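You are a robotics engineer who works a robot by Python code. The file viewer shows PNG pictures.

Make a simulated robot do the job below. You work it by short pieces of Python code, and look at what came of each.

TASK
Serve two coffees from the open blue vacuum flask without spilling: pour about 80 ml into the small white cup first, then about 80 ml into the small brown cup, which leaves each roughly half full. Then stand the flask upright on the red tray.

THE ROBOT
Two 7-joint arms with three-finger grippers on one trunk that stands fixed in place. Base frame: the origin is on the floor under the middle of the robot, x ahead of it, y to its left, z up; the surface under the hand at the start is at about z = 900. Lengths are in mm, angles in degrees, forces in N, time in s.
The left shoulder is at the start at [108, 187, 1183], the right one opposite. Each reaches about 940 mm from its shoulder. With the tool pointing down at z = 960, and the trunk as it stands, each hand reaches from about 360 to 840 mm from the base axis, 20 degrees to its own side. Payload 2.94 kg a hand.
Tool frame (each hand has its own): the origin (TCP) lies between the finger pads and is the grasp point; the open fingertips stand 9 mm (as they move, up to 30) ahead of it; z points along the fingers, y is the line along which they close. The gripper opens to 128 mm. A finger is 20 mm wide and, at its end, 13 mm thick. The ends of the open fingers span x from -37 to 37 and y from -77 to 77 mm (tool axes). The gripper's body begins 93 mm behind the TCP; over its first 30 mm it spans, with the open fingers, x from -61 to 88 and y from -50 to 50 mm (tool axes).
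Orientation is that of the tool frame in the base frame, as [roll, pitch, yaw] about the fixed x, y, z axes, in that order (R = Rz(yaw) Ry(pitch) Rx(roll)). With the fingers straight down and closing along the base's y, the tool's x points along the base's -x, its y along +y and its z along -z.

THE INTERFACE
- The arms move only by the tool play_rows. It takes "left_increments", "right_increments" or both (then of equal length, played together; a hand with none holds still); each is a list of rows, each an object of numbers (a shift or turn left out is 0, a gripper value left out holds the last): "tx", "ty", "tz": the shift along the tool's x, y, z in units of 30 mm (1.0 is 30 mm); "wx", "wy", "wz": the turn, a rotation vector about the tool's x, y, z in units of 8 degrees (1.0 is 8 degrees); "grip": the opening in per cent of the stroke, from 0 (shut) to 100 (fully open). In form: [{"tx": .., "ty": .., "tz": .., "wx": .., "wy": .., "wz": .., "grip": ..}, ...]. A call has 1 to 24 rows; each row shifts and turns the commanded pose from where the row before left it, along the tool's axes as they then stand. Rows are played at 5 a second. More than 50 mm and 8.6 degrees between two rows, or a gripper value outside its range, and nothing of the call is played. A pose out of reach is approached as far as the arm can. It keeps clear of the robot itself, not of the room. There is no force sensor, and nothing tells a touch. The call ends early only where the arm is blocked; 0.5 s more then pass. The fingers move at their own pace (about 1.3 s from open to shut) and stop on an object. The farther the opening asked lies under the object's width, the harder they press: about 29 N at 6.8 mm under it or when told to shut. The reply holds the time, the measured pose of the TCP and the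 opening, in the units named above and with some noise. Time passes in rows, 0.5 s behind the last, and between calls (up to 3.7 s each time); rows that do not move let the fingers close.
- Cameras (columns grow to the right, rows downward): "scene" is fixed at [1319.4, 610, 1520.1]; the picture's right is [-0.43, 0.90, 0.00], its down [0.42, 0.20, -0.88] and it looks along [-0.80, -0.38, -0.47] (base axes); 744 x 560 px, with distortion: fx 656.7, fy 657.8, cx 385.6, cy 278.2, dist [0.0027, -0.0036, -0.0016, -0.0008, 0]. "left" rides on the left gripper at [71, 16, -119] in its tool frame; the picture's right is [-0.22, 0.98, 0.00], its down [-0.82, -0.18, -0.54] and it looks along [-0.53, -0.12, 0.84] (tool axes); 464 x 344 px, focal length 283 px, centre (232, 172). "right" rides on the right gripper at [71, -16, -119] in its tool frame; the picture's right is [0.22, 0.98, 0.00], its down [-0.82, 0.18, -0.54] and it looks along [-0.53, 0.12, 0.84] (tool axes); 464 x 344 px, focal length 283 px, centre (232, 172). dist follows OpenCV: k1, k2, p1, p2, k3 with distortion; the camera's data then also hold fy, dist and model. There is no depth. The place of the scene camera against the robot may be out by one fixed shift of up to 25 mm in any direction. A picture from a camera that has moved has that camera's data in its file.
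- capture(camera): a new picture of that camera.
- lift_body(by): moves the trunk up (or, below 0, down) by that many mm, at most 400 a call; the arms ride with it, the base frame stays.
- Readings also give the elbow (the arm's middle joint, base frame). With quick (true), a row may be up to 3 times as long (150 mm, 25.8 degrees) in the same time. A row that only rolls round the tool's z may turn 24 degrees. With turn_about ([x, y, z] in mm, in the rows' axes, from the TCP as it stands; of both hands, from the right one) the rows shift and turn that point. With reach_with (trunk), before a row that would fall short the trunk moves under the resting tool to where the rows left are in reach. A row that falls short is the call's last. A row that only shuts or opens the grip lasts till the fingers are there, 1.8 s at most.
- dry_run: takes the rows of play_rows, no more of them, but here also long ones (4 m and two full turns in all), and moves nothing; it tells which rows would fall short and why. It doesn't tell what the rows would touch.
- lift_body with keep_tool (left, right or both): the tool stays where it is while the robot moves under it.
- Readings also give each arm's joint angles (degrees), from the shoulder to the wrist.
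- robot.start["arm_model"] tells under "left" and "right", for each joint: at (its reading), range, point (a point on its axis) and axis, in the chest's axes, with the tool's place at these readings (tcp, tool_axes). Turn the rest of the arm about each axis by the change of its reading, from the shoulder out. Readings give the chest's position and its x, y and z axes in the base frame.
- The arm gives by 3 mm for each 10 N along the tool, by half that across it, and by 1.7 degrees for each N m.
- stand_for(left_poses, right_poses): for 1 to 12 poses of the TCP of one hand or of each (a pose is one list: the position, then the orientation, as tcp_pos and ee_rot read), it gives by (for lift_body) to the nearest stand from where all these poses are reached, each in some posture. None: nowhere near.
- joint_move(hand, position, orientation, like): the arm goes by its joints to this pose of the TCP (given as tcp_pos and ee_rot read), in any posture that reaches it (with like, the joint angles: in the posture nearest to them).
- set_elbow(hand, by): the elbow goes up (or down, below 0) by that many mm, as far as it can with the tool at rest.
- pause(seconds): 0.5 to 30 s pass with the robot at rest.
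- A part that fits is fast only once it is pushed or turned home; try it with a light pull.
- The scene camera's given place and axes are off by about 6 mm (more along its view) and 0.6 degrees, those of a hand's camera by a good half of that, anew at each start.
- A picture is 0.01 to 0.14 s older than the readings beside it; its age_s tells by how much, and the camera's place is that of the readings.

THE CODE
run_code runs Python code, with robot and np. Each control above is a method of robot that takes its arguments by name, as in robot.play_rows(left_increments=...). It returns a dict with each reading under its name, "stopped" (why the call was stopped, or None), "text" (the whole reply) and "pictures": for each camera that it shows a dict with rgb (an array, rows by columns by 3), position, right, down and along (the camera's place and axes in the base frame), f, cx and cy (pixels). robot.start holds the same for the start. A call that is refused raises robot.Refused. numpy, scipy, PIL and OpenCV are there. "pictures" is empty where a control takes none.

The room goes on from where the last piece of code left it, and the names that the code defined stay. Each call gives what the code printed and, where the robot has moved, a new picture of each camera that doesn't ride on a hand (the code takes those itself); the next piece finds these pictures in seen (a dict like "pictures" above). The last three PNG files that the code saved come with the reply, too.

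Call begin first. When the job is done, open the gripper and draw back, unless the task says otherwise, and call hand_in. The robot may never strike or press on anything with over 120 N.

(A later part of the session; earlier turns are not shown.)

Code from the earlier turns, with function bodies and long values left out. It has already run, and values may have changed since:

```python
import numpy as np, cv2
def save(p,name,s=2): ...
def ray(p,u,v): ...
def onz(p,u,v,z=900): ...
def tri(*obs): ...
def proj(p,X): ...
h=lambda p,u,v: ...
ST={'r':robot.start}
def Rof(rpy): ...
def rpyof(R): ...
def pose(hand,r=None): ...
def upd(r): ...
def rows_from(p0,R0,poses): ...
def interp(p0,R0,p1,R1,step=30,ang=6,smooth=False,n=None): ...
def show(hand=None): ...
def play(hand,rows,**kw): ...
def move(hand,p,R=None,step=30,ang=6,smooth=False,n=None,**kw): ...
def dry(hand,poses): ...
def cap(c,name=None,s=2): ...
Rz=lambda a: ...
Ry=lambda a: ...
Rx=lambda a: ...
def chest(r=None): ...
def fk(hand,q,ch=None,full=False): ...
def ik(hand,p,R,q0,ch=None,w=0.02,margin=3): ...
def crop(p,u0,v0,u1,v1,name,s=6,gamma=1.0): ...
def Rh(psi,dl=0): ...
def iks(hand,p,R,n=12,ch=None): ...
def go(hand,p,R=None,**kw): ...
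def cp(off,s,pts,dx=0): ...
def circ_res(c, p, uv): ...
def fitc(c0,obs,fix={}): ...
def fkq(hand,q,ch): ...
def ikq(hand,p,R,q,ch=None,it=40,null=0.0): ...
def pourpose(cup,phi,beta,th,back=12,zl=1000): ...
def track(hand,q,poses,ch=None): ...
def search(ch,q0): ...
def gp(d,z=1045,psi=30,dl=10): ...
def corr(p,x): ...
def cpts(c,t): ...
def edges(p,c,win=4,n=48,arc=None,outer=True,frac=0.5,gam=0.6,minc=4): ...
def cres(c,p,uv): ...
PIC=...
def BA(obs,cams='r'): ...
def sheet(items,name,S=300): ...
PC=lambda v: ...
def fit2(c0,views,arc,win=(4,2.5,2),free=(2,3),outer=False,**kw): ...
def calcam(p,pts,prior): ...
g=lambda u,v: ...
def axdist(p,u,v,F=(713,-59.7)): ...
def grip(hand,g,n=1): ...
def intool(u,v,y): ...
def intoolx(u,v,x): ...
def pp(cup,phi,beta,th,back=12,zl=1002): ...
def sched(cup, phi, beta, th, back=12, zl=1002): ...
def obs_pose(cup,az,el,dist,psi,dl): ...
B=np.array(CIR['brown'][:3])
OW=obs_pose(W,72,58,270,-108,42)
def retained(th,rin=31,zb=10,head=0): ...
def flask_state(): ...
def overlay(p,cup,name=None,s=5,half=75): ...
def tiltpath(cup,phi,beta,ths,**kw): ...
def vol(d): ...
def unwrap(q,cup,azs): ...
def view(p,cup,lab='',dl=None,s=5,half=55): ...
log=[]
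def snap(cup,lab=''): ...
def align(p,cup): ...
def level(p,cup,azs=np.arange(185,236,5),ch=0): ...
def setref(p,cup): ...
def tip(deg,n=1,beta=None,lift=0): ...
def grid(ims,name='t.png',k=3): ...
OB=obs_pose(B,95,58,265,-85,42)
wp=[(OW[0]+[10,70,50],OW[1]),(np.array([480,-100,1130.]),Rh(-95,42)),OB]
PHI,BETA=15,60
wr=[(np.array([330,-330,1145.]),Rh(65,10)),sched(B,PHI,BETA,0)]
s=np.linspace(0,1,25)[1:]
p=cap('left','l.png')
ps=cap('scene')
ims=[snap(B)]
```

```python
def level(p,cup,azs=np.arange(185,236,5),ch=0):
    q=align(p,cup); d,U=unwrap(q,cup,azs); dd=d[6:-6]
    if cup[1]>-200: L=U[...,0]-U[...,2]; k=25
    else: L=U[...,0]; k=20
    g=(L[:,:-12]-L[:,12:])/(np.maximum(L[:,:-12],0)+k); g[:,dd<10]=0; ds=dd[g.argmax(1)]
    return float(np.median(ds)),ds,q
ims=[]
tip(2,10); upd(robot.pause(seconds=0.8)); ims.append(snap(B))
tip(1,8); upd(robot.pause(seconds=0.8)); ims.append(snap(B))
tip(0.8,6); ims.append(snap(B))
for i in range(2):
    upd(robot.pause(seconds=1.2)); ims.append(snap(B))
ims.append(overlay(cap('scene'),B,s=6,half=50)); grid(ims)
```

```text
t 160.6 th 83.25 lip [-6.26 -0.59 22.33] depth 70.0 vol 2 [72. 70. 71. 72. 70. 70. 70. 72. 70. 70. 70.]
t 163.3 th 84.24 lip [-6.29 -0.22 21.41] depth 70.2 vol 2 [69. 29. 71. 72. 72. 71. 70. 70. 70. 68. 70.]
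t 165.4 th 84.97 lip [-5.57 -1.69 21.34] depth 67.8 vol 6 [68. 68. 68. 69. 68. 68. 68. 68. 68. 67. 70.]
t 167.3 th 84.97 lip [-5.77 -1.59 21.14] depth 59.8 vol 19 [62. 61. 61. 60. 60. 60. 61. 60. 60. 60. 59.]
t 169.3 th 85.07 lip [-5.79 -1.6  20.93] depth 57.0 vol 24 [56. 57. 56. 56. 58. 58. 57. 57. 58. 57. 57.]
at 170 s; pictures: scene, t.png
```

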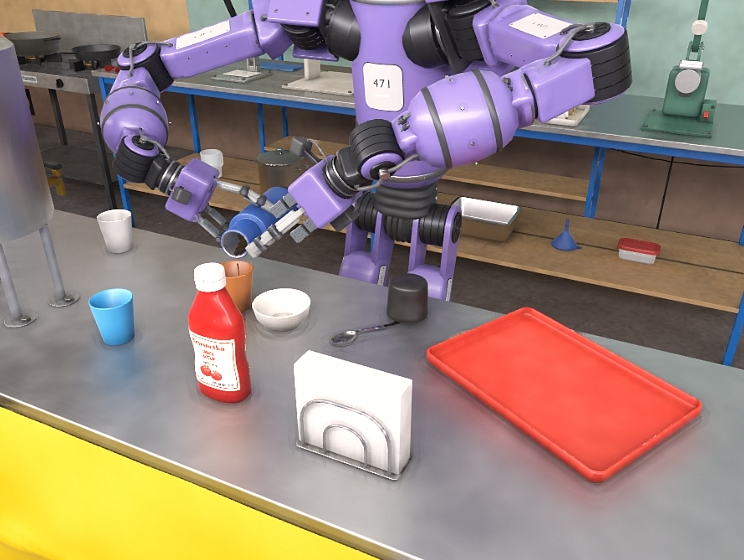

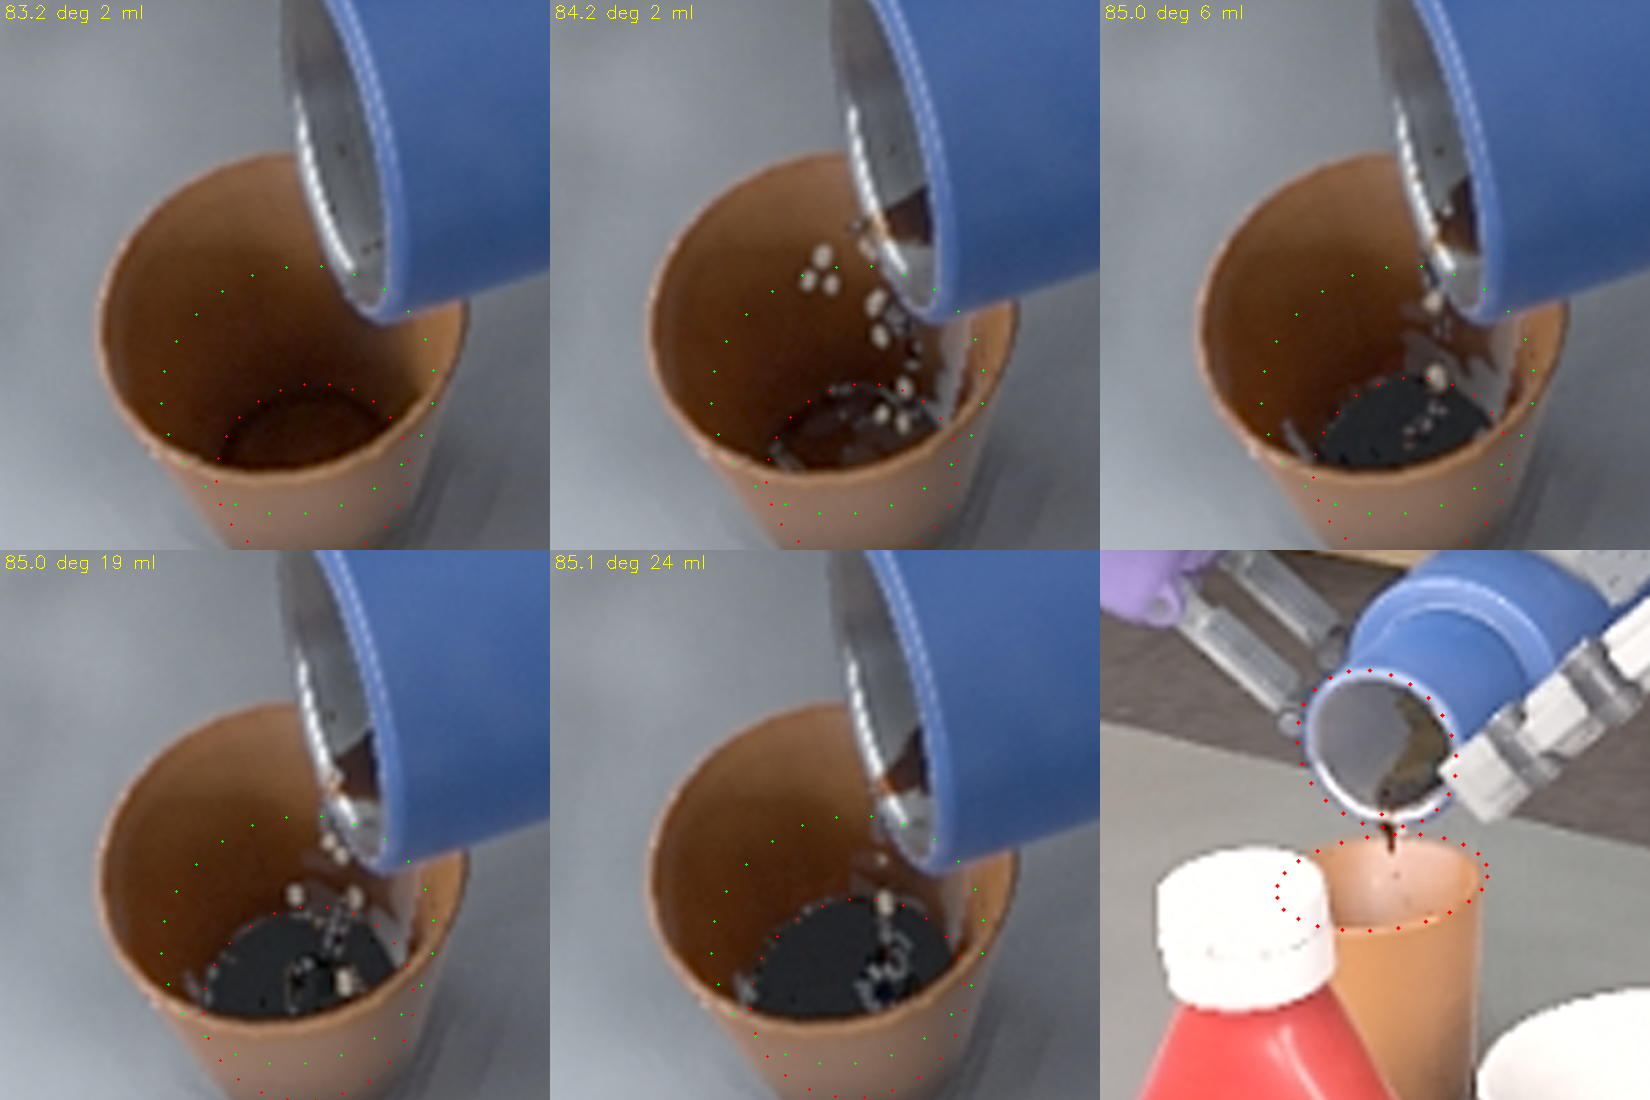

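```python
ims=[snap(B)]
tip(1.0,8); ims.append(snap(B))
for i in range(4):
    upd(robot.pause(seconds=1.0)); ims.append(snap(B))
    if vol(log[-1][2])>75: tip(-3,8); break
grid(ims)
```

```text
t 169.3 th 85.07 lip [-5.79 -1.6  20.93] depth 53.5 vol 30 [54. 54. 54. 54. 54. 54. 53. 52. 52. 52. 52.]
t 176.0 th 86.12 lip [-6.73 -2.2  21.34] depth 53.0 vol 31 [54. 53. 54. 54. 54. 52. 53. 52. 50. 50. 52.]
t 177.8 th 85.94 lip [-6.69 -1.51 21.52] depth 45.8 vol 45 [46. 46. 46. 46. 46. 46. 45. 44. 44. 44. 45.]
t 179.5 th 85.94 lip [-6.69 -1.51 21.62] depth 42.0 vol 53 [43. 42. 42. 42. 42. 42. 42. 41. 40. 40. 41.]
t 181.3 th 85.94 lip [-6.69 -1.51 21.62] depth 39.2 vol 58 [40. 39. 39. 39. 39. 40. 40. 39. 38. 42. 39.]
t 183.1 th 85.94 lip [-6.69 -1.51 21.62] depth 36.8 vol 64 [37. 37. 37. 37. 37. 37. 37. 36. 36. 36. 37.]
at 184 s; pictures: scene, t.png
```

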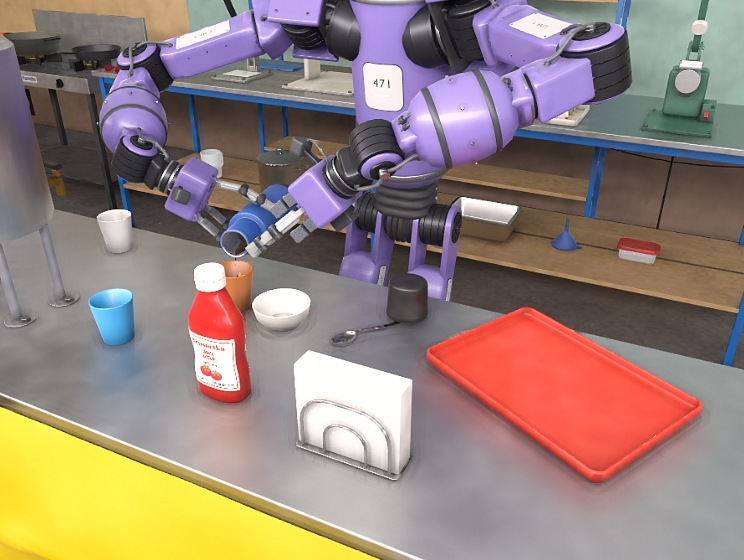

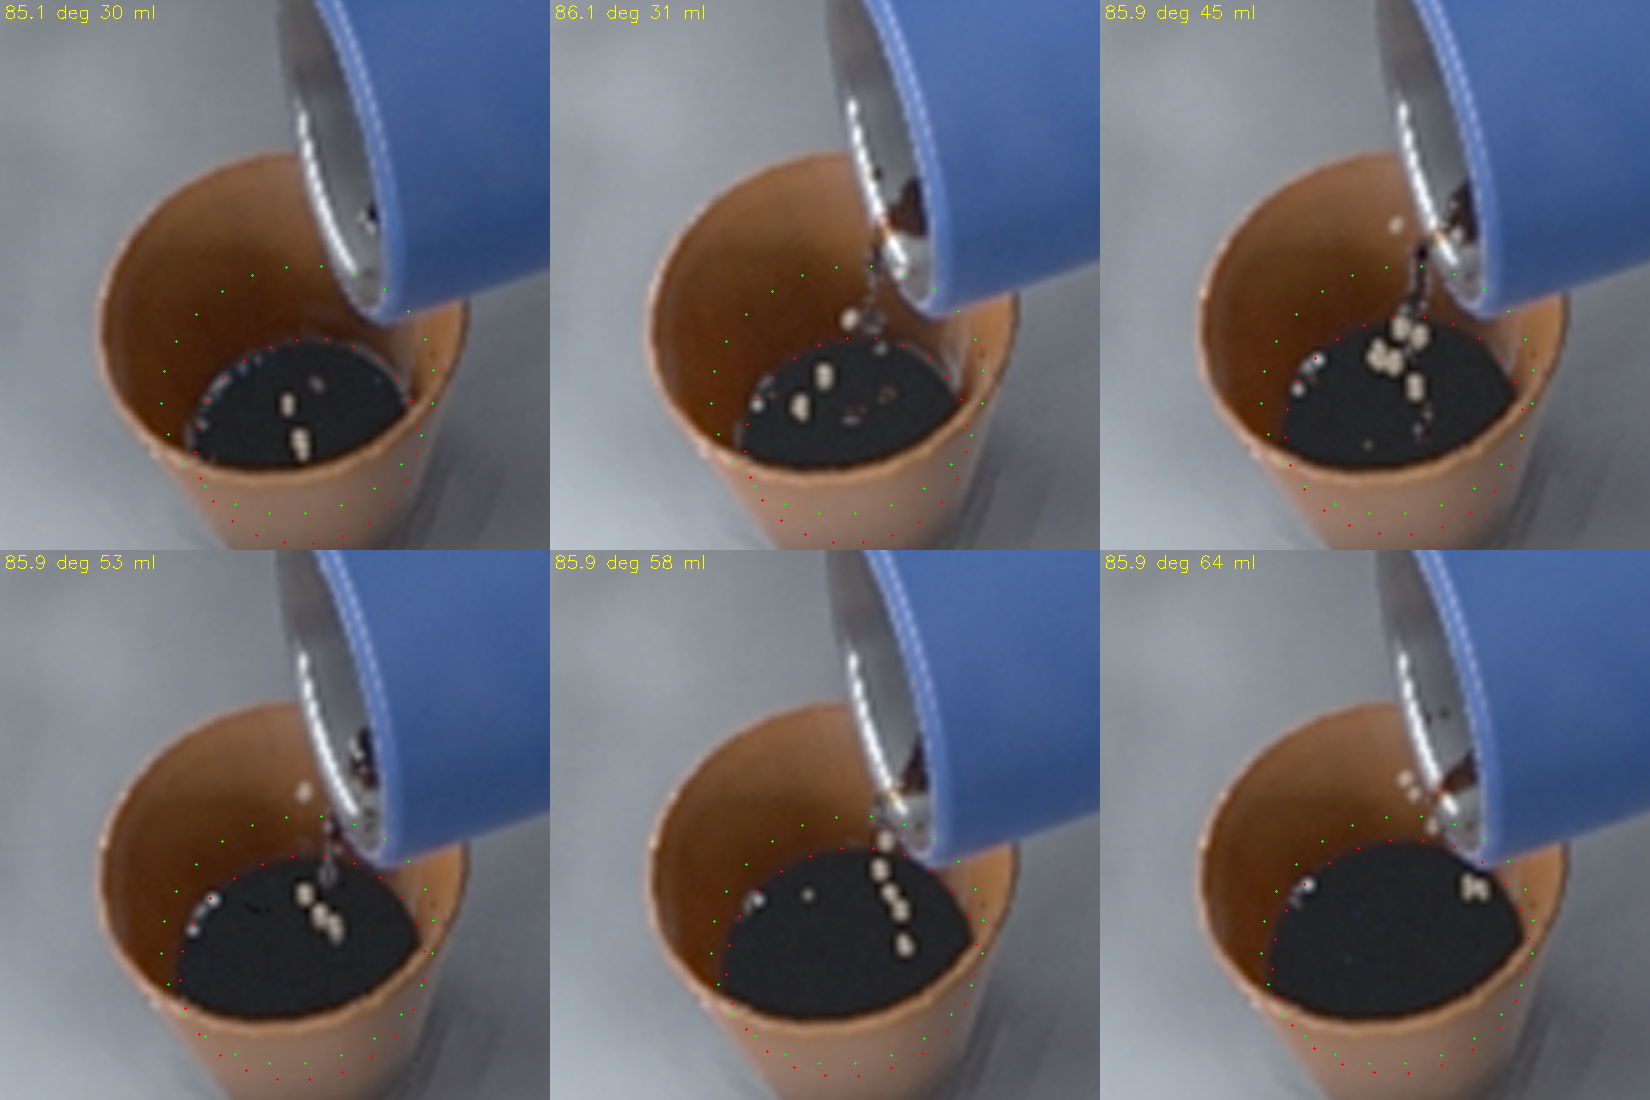

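```python
ims=[snap(B)]
tip(0.4,4); ims.append(snap(B))
for i in range(8):
    if vol(log[-1][2])>=77.5: break
    upd(robot.pause(seconds=0.6)); ims.append(snap(B))
if vol(log[-1][2])>=77.5:
    tip(-4,10); upd(robot.pause(seconds=2)); ims.append(snap(B))
grid(ims[-6:])
```

```text
t 183.1 th 85.94 lip [-6.69 -1.51 21.62] depth 34.2 vol 69 [35. 35. 36. 34. 34. 34. 34. 34. 36. 34. 33.]
t 189.2 th 86.32 lip [-6.59 -1.71 20.74] depth 34.2 vol 69 [35. 35. 34. 34. 34. 35. 34. 33. 32. 34. 33.]
t 190.5 th 86.32 lip [-6.79 -1.31 21.14] depth 33.8 vol 70 [35. 34. 34. 34. 34. 34. 34. 34. 34. 32. 33.]
t 191.9 th 86.32 lip [-6.79 -1.41 21.14] depth 33.5 vol 71 [35. 34. 34. 34. 34. 33. 34. 33. 33. 32. 33.]
t 192.9 th 86.32 lip [-6.79 -1.41 21.14] depth 33.5 vol 71 [34. 34. 34. 34. 34. 33. 34. 33. 33. 32. 33.]
t 193.5 th 86.32 lip [-6.79 -1.41 21.14] depth 32.8 vol 73 [33. 34. 34. 33. 32. 33. 32. 33. 32. 32. 33.]
t 194.1 th 86.32 lip [-6.79 -1.41 21.14] depth 33.0 vol 72 [33. 34. 33. 33. 34. 33. 33. 33. 32. 32. 32.]
t 194.7 th 86.32 lip [-6.79 -1.41 21.14] depth 32.5 vol 73 [33. 33. 33. 32. 34. 32. 32. 32. 32. 32. 32.]
t 195.3 th 86.32 lip [-6.79 -1.41 21.14] depth 32.5 vol 73 [33. 33. 33. 32. 33. 33. 32. 32. 32. 32. 32.]
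t 195.9 th 86.32 lip [-6.79 -1.41 21.14] depth 32.5 vol 73 [33. 33. 32. 32. 32. 33. 32. 32. 32. 33. 32.]
at 196 s; pictures: scene, t.png
```

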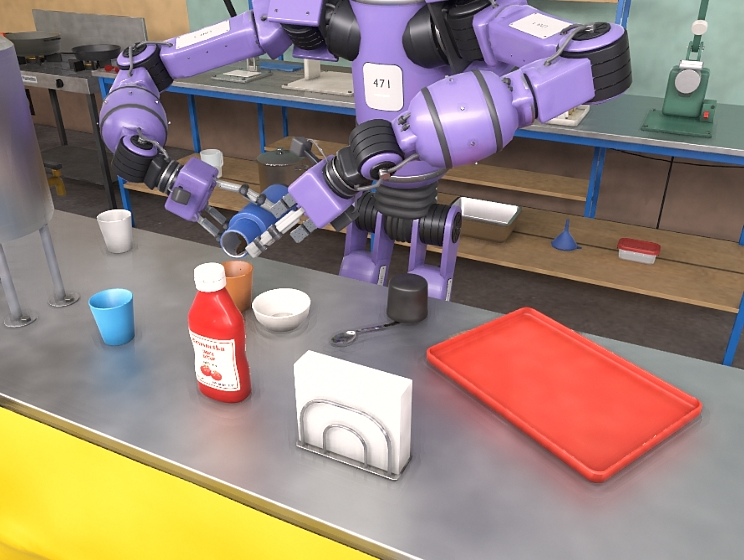

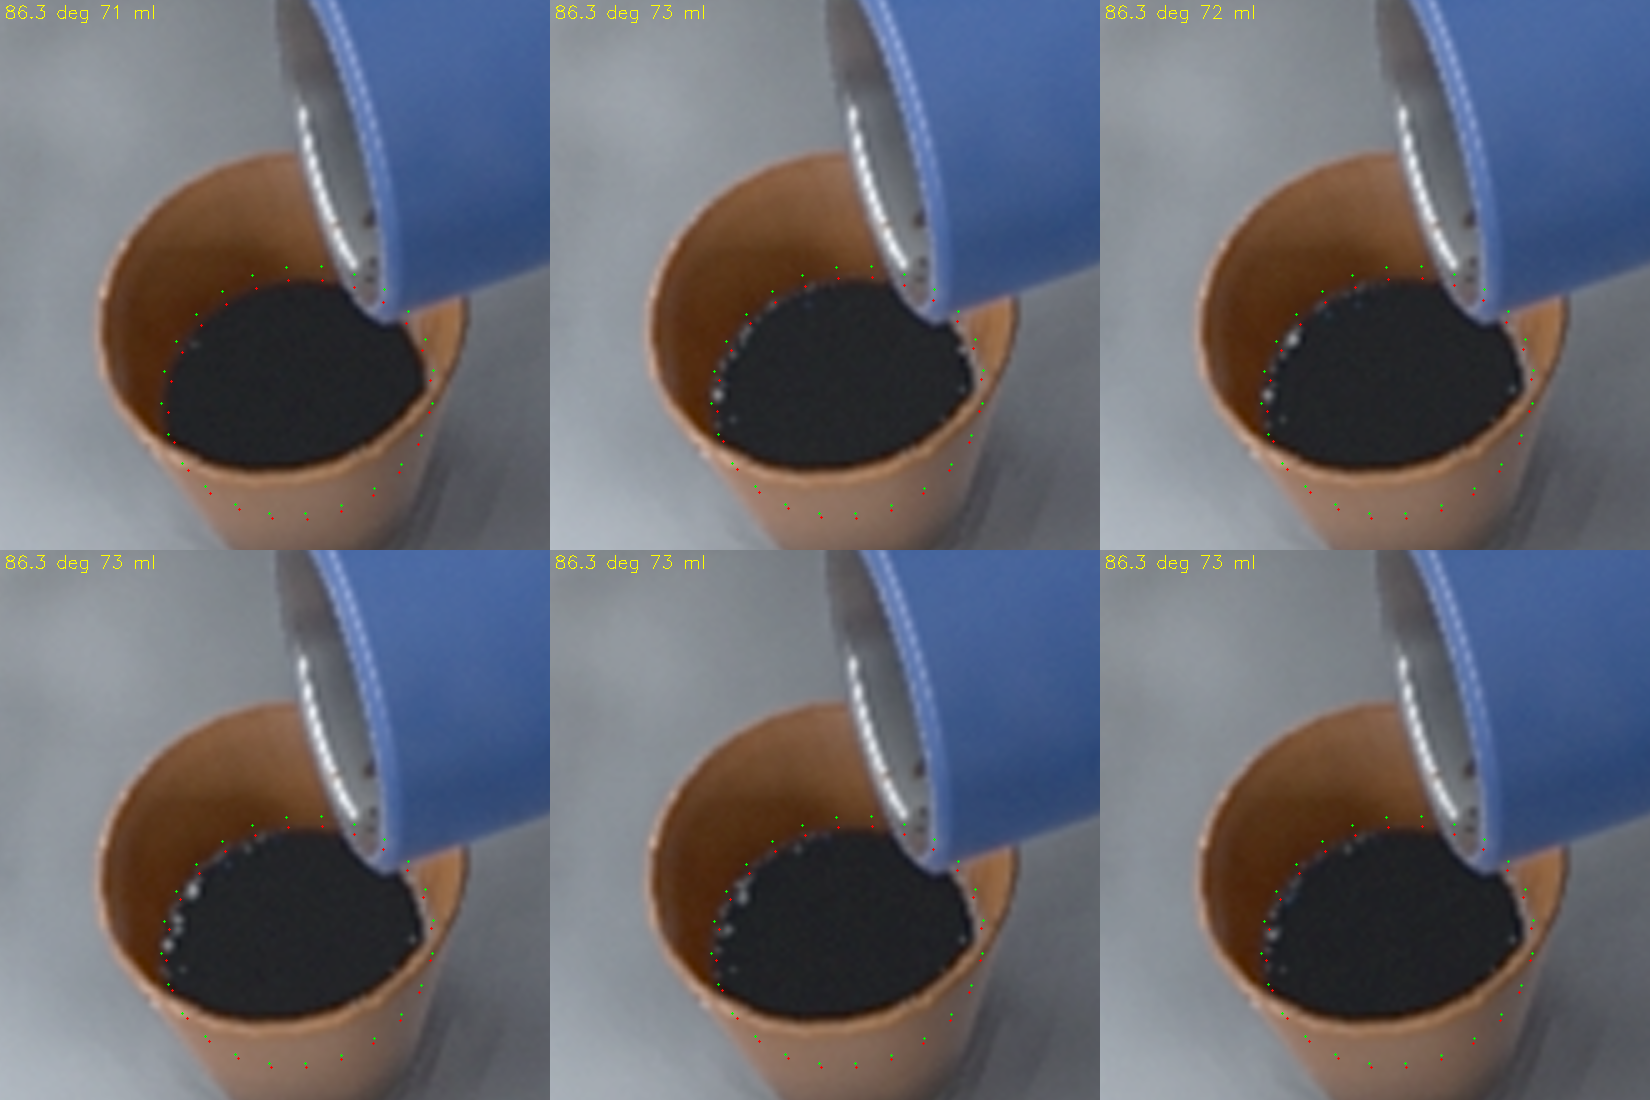

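```python
ims=[snap(B)]
tip(0.3,3); ims.append(snap(B))
for i in range(10):
    if vol(log[-1][2])>=78.5: break
    upd(robot.pause(seconds=0.6)); ims.append(snap(B))
if vol(log[-1][2])>=78.5:
    tip(-4,10); upd(robot.pause(seconds=2)); ims.append(snap(B))
grid(ims[-6:])
```

```text
t 195.9 th 86.32 lip [-6.79 -1.41 21.14] depth 33.0 vol 72 [33. 33. 33. 32. 32. 33. 32. 33. 33. 33. 32.]
t 196.7 th 86.59 lip [-7.14 -1.52 20.28] depth 32.5 vol 73 [33. 33. 32. 33. 34. 33. 32. 32. 32. 32. 32.]
t 198.0 th 86.40 lip [-7.08 -1.62 20.56] depth 33.2 vol 72 [33. 33. 33. 34. 33. 33. 32. 33. 32. 32. 33.]
t 199.4 th 86.40 lip [-7.08 -1.52 20.56] depth 32.2 vol 74 [33. 32. 32. 32. 32. 32. 32. 32. 31. 32. 33.]
t 200.7 th 86.40 lip [-7.08 -1.52 20.66] depth 31.8 vol 75 [32. 32. 32. 32. 32. 32. 32. 31. 31. 31. 31.]
t 202.0 th 86.40 lip [-7.08 -1.52 20.66] depth 31.2 vol 76 [32. 32. 31. 31. 32. 32. 31. 31. 32. 31. 31.]
t 203.4 th 86.42 lip [-7.08 -1.63 20.64] depth 30.8 vol 77 [32. 31. 31. 31. 30. 31. 30. 30. 30. 34. 31.]
t 204.8 th 86.42 lip [-7.08 -1.53 20.64] depth 29.8 vol 80 [30. 30. 31. 31. 30. 30. 30. 30. 30. 29. 29.]
t 210.2 th 82.65 lip [-8.   -1.18 21.94] depth 29.0 vol 82 [30. 29. 29. 29. 30. 30. 29. 29. 29. 29. 29.]
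at 210 s; pictures: scene, t.png
```

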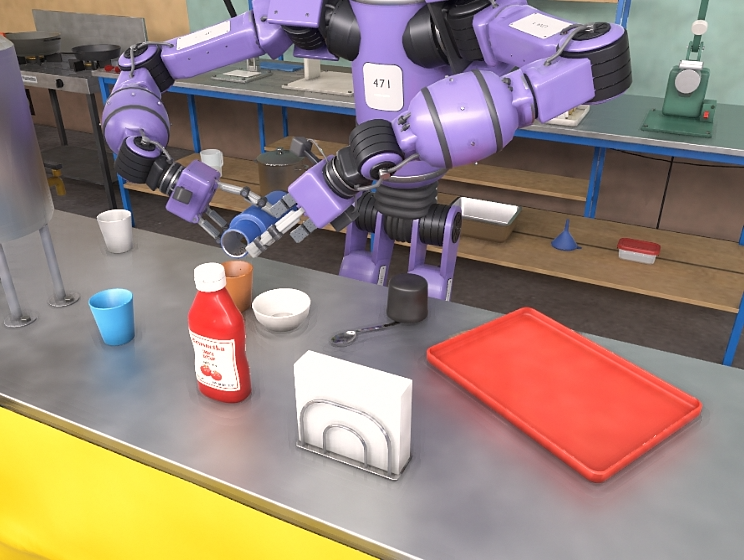

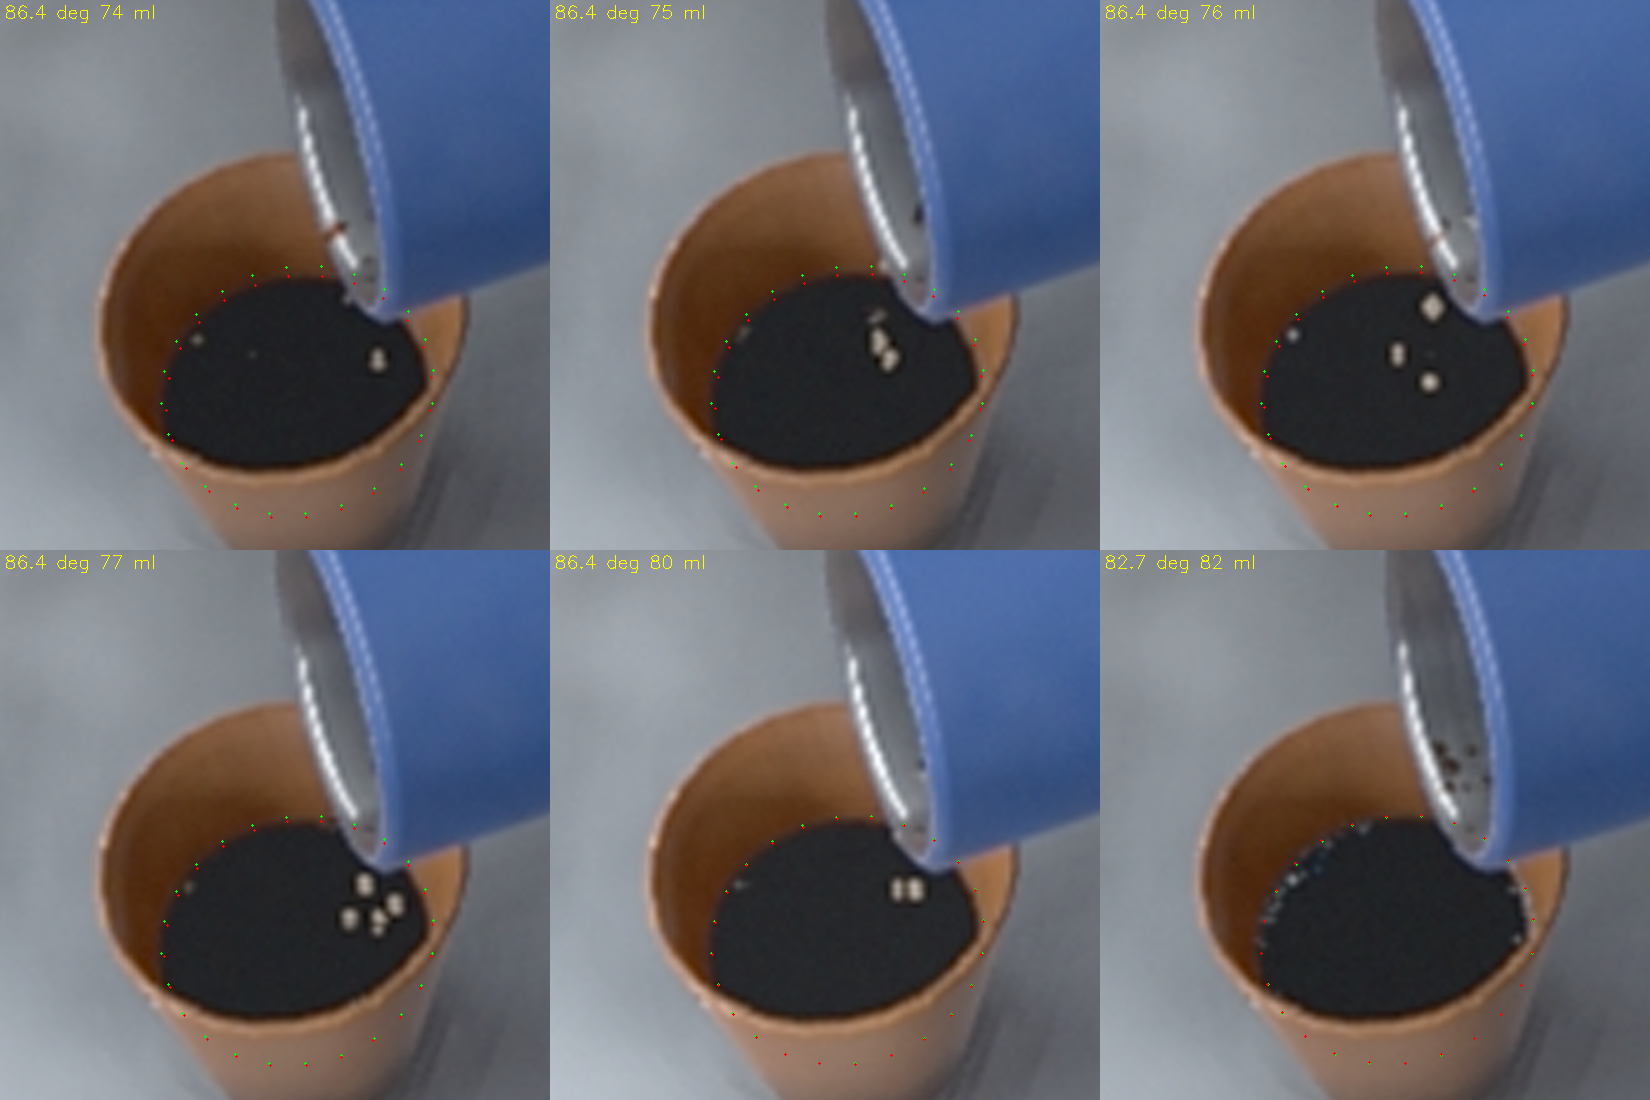

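```python
tiltpath(B,PHI,BETA,np.linspace(82.5,70,11)[1:],back=7,zl=1000); upd(robot.pause(seconds=0.8))
s=np.linspace(0,1,25)[1:]; tiltpath(B,PHI,BETA,70*(1-s*s*(3-2*s)),back=7,zl=1000); show('right')
im=snap(B); PIC['pl12']=log[-1][3]; save(PIC['pl12'],'l.png')
S=PC('ps0')
for u,v in [(855,705),(1055,615),(1403,808),(1198,948)]: print(onz(*h(S,u,v),915))
print(tri(h(S,855,705),h(PC('pl0'),646,205),h(PC('pl1'),608,150)))
wp=[(np.array([510,120,1200.]),Rh(-95,50)),(np.array([500,380,1260.]),Rh(-130,70)),(np.array([470,560,1270.]),Rh(-120,70))]
print(dry('left',wp))
```

```text
right [367.8, -122.4, 1138.1] [-179.4, -79.8, 74.5] grip 71.7 q [1.8, 69.8, -9.8, 127.8, -42.5, 37.2, -77.3] elb [26.1, -536.3, 1199.7]
t 218.5 chest [-8.6, 0.1, 1335.3] stopped None
t 218.5 th 0.23 lip [-100.83  -14.64  275.55] depth 28.8 vol 82 [30. 29. 29. 29. 28. 28. 29. 28. 29. 28. 29.]
[499.12 287.11 915.  ]
[297.36 395.66 915.  ]
[453.27 684.81 915.  ]
[650.92 575.98 915.  ]
(array([493.44, 289.1 , 912.42]), [3.9, 2.9, 3.5])
every row is in reach
at 219 s; pictures: scene, l.png
```

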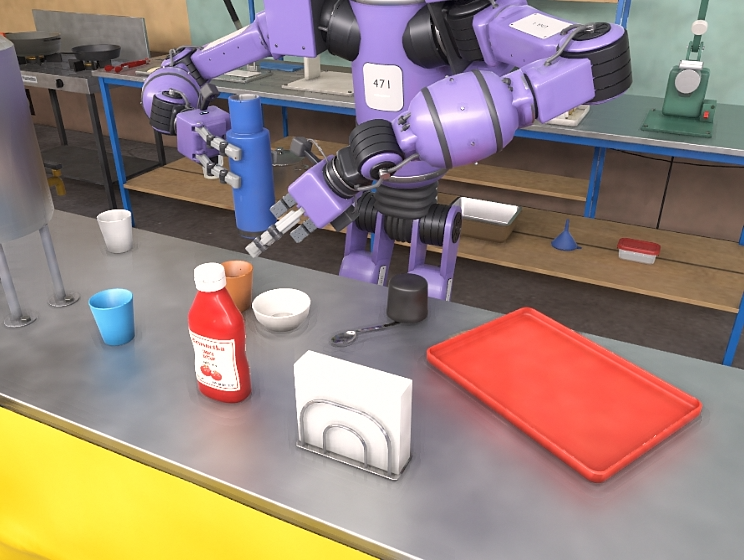

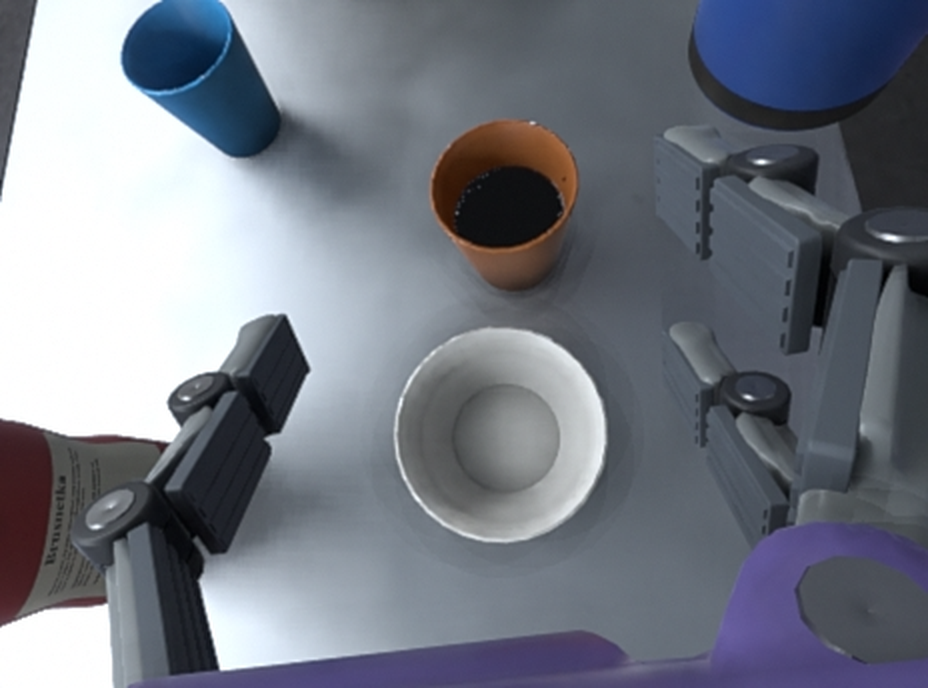

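```python
wp=[(np.array([510,120,1200.]),Rh(-95,50)),(np.array([480,450,1260.]),Rh(-150,70)),(np.array([400,680,1290.]),Rh(-190,75))]
print(dry('left',wp))
go('left',*wp[0]); go('left',*wp[1]); PIC['pl13']=cap('left','l.png'); go('left',*wp[2]); show()
PIC['pl14']=cap('left','l2.png')
T=np.array([452,445.])
def tp(z,d=5,psi=62):
    R=Rh(psi,10); return np.array([T[0],T[1],z])-d*R[:,2],R
wr=[(np.array([420,50,1160.]),Rh(70,10)),(np.array([440,280,1150.]),Rh(65,10)),tp(1130),tp(1046)]
print(dry('right',wr))
```

```text
every row is in reach
left [400.4, 681.4, 1289.4] [-180.0, -14.7, 169.7] grip 102.1 q [95.0, 93.2, -80.8, 49.3, 92.7, -113.1, -35.2] elb [167.0, 517.7, 1449.5]
right [367.7, -121.9, 1138.0] [-179.2, -79.8, 74.4] grip 71.7 q [1.8, 69.7, -10.1, 127.6, -42.6, 37.2, -77.3] elb [28.1, -538.2, 1196.7]
t 225.4 chest [-9.5, 0.8, 1336.8] stopped None
every row is in reach
at 225 s; pictures: scene, l.png, l2.png
```

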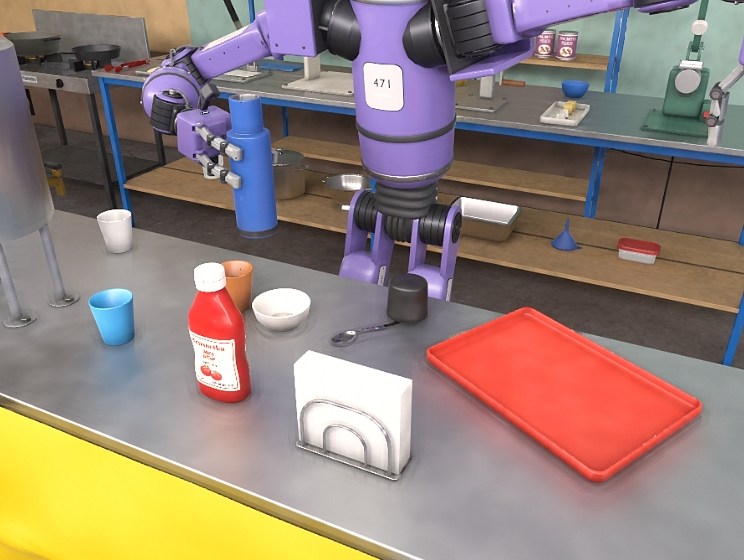

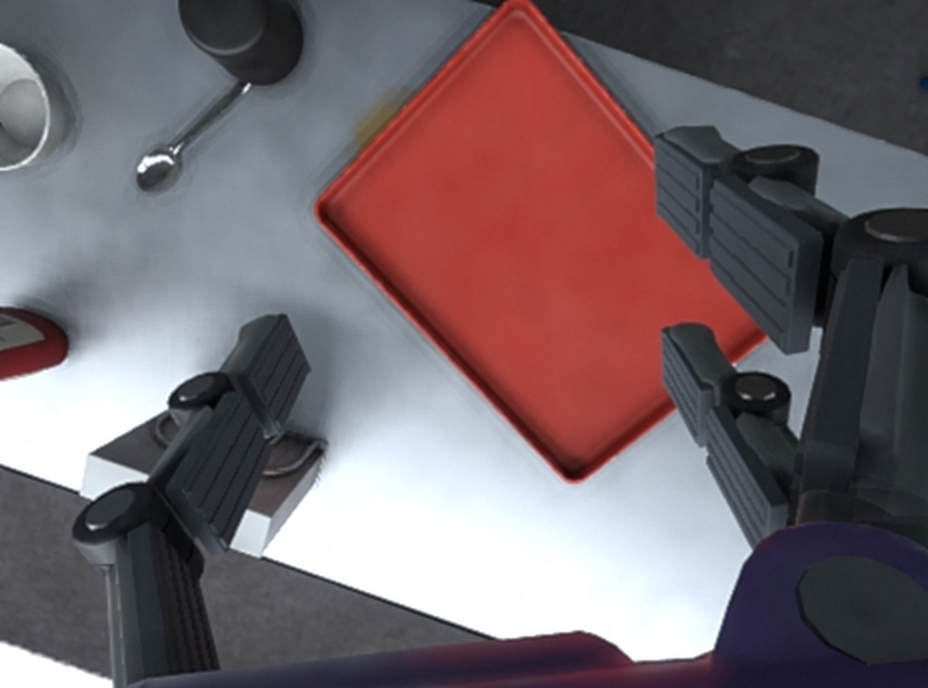

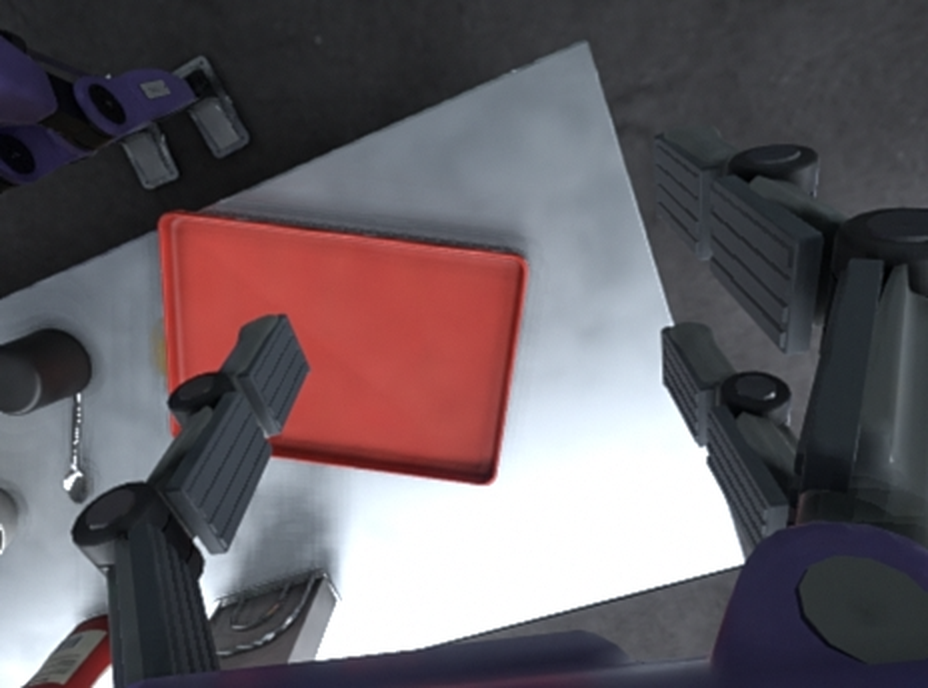

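```python
for w in wr[:3]:
    go('right',*w,step=28,smooth=True)
go('right',*tp(1060),step=10,smooth=True); upd(robot.pause(seconds=0.5)); show('right'); print(flask_state())
p=cap('right','r.png'); ps=cap('scene'); crop(ps,440,180,660,420,'c.png',4); cap('left','l.png');
```

```text
right [450.2, 441.2, 1059.4] [179.8, -80.1, 62.1] grip 71.7 q [87.6, 0.9, -98.2, 78.9, -26.4, -38.7, -64.3] elb [362.2, -73.0, 1243.4]
t 235.9 chest [-10.4, 0.5, 1337.4] stopped None
(np.float64(0.10580267684561627), array([ 437.56,  431.  , 1173.3 ]), array([ 453.66,  445.98, 1173.34]), array([-0., -0.,  1.]))
at 236 s; pictures: scene, r.png, c.png, l.png
```

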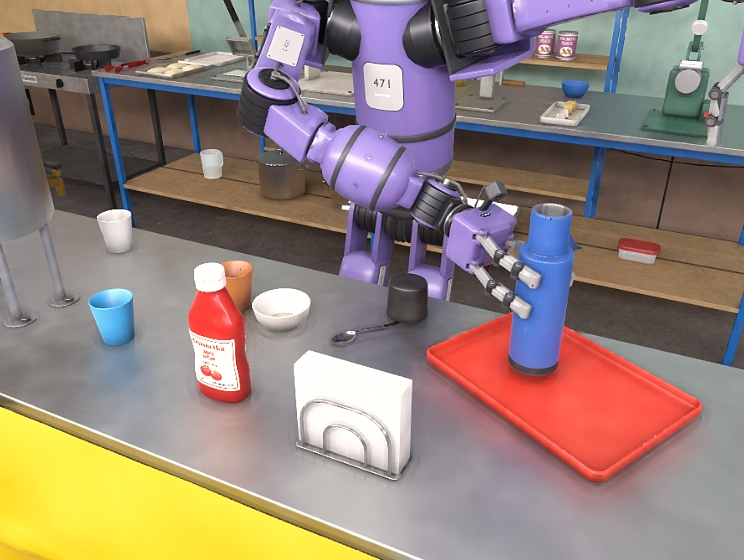

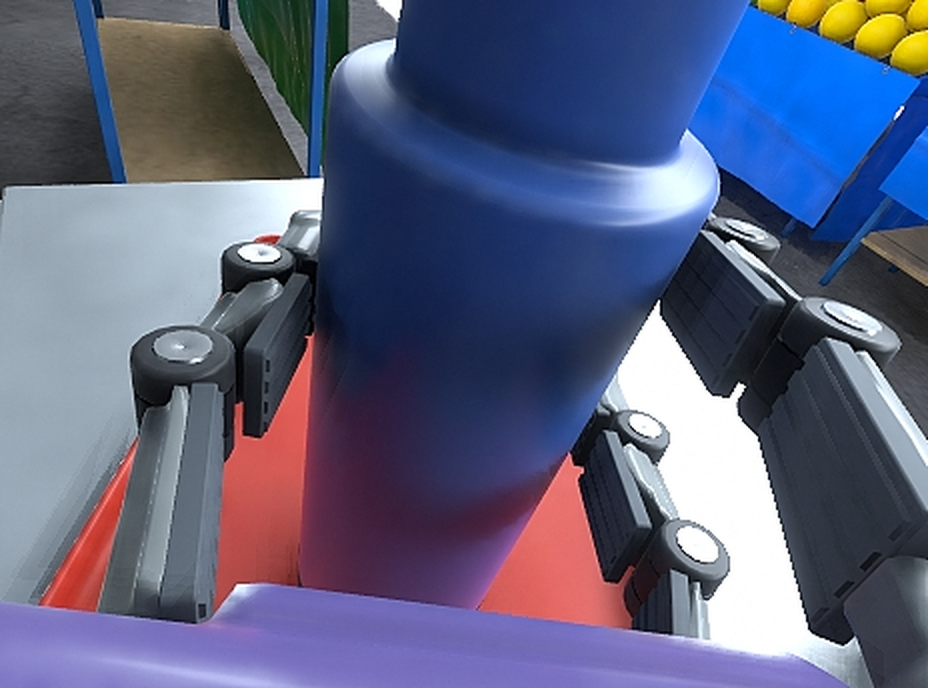

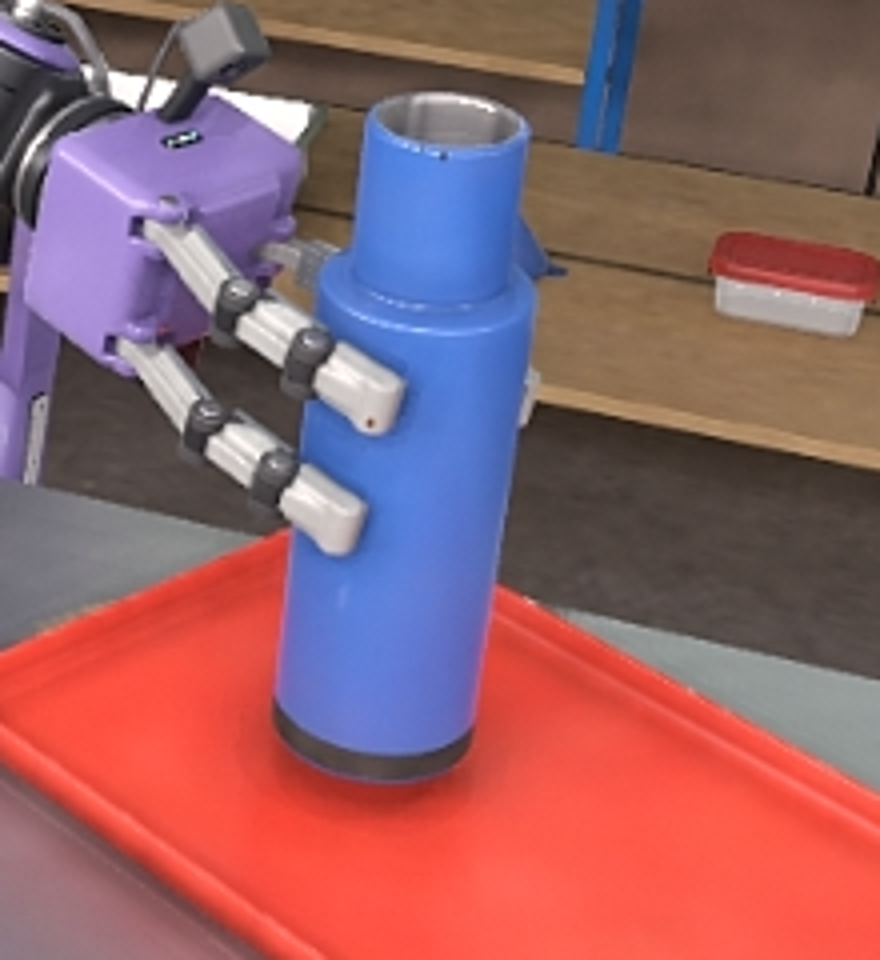

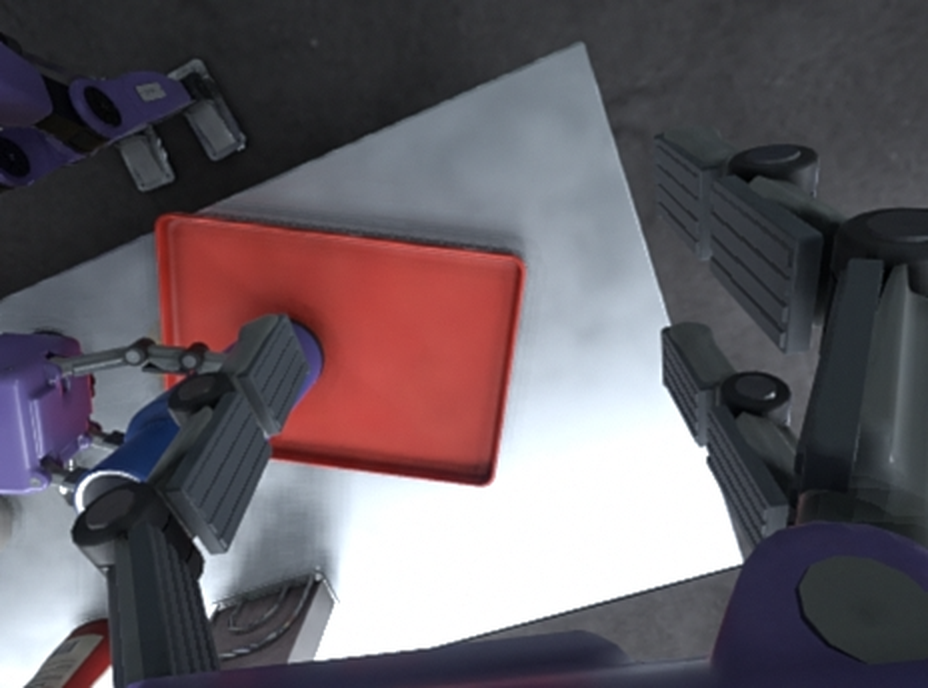

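```python
def dz(d,n=1):
    t=pose('right')[1].T@np.array([0,0,d/n/30])
    return upd(robot.play_rows(right_increments=[dict(tx=float(t[0]),ty=float(t[1]),tz=float(t[2])) for _ in range(n)]))
dz(-8,5); print(ST['r']['right_tcp_pos'],ST['r']['right_ee_rot'])
for i in range(5):
    z0=pose('right')[0][2]; dz(-2,2); upd(robot.pause(seconds=0.5)); z1=pose('right')[0][2]
    print(ST['r']['right_tcp_pos'],ST['r']['right_ee_rot'],round(z1-z0,2),ST['r']['stopped'])
    if z1-z0>-0.9 and z1<1049: break
ps=cap('scene'); crop(ps,440,180,660,420,'c.png',4); cap('right','r.png');
```

```text
[451.0, 441.2, 1051.2] [179.8, -80.1, 62.1]
[449.8, 440.3, 1049.3] [179.8, -80.1, 62.1] -1.9 None
[449.6, 440.7, 1047.8] [179.8, -80.1, 62.1] -1.5 None
[450.6, 441.4, 1046.9] [178.2, -80.2, 63.7] -0.9 None
at 241 s; pictures: scene, c.png, r.png
```

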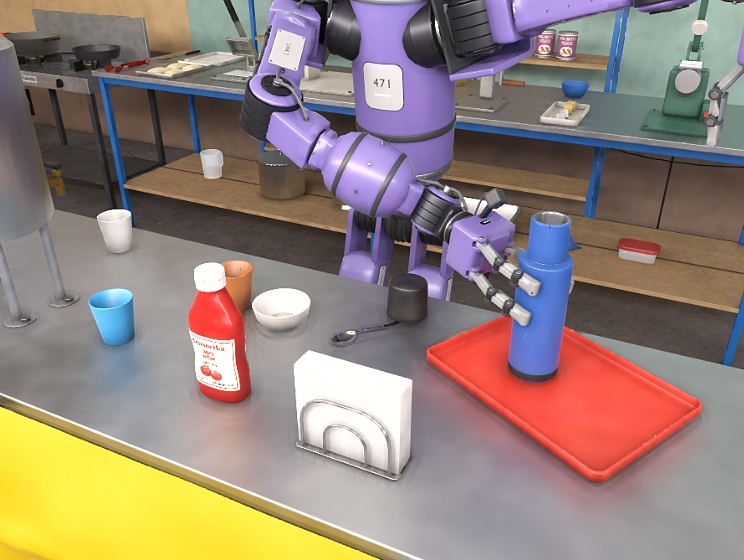

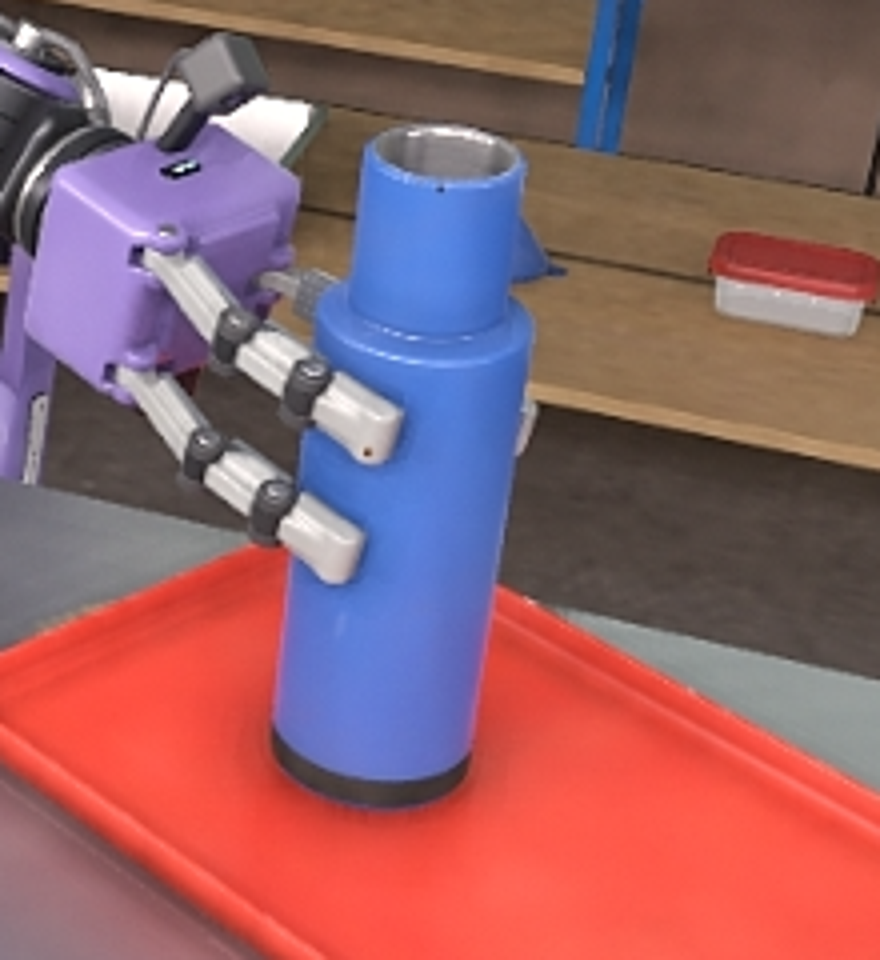

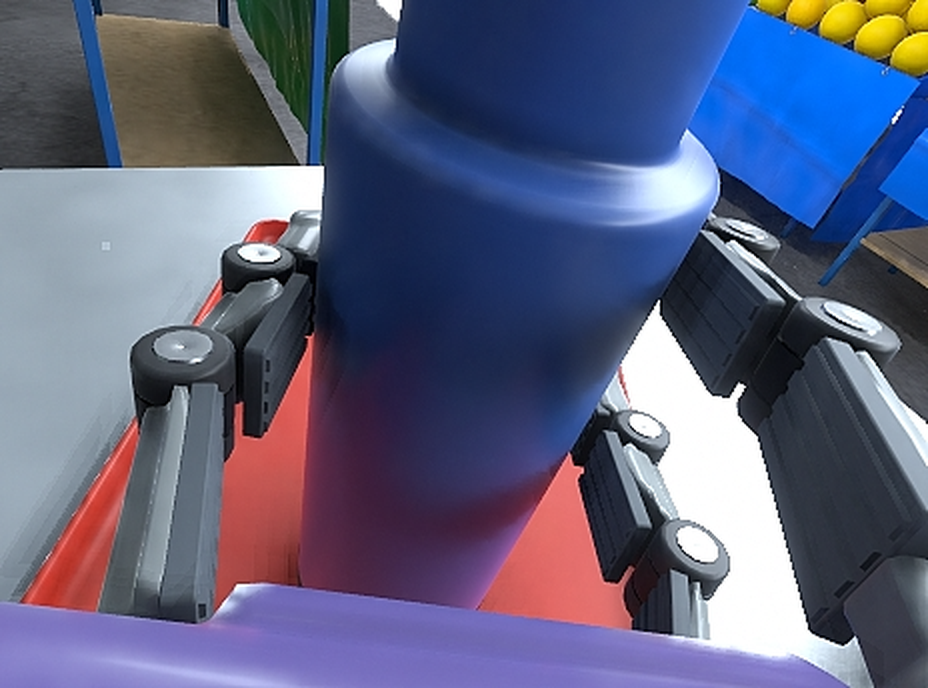

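```python
z0=pose('right')[0][2]; dz(-1.5,2); upd(robot.pause(seconds=0.5)); print(ST['r']['right_tcp_pos'],ST['r']['right_ee_rot'],pose('right')[0][2]-z0)
if pose('right')[0][2]-z0>-1.2:
    grip('right',60); show('right'); grip('right',70); grip('right',90); show('right')
ps=cap('scene'); crop(ps,440,180,660,420,'c.png',4); cap('right','r.png');
```

```text
[450.4, 441.7, 1046.8] [177.5, -80.2, 64.4] -0.10000000000013642
right [451.0, 440.9, 1044.5] [-178.5, -80.1, 60.3] grip 76.2 q [85.4, -0.1, -98.4, 76.9, -28.9, -37.9, -63.2] elb [355.9, -71.9, 1231.0]
t 242.9 chest [-9.4, 0.3, 1335.7] stopped None
right [450.8, 440.8, 1044.6] [-178.5, -80.1, 60.4] grip 115.3 q [85.4, -0.1, -98.4, 76.9, -28.9, -37.9, -63.2] elb [355.9, -71.9, 1231.0]
t 244.2 chest [-9.7, -0.0, 1335.7] stopped None
at 244 s; pictures: scene, c.png, r.png
```

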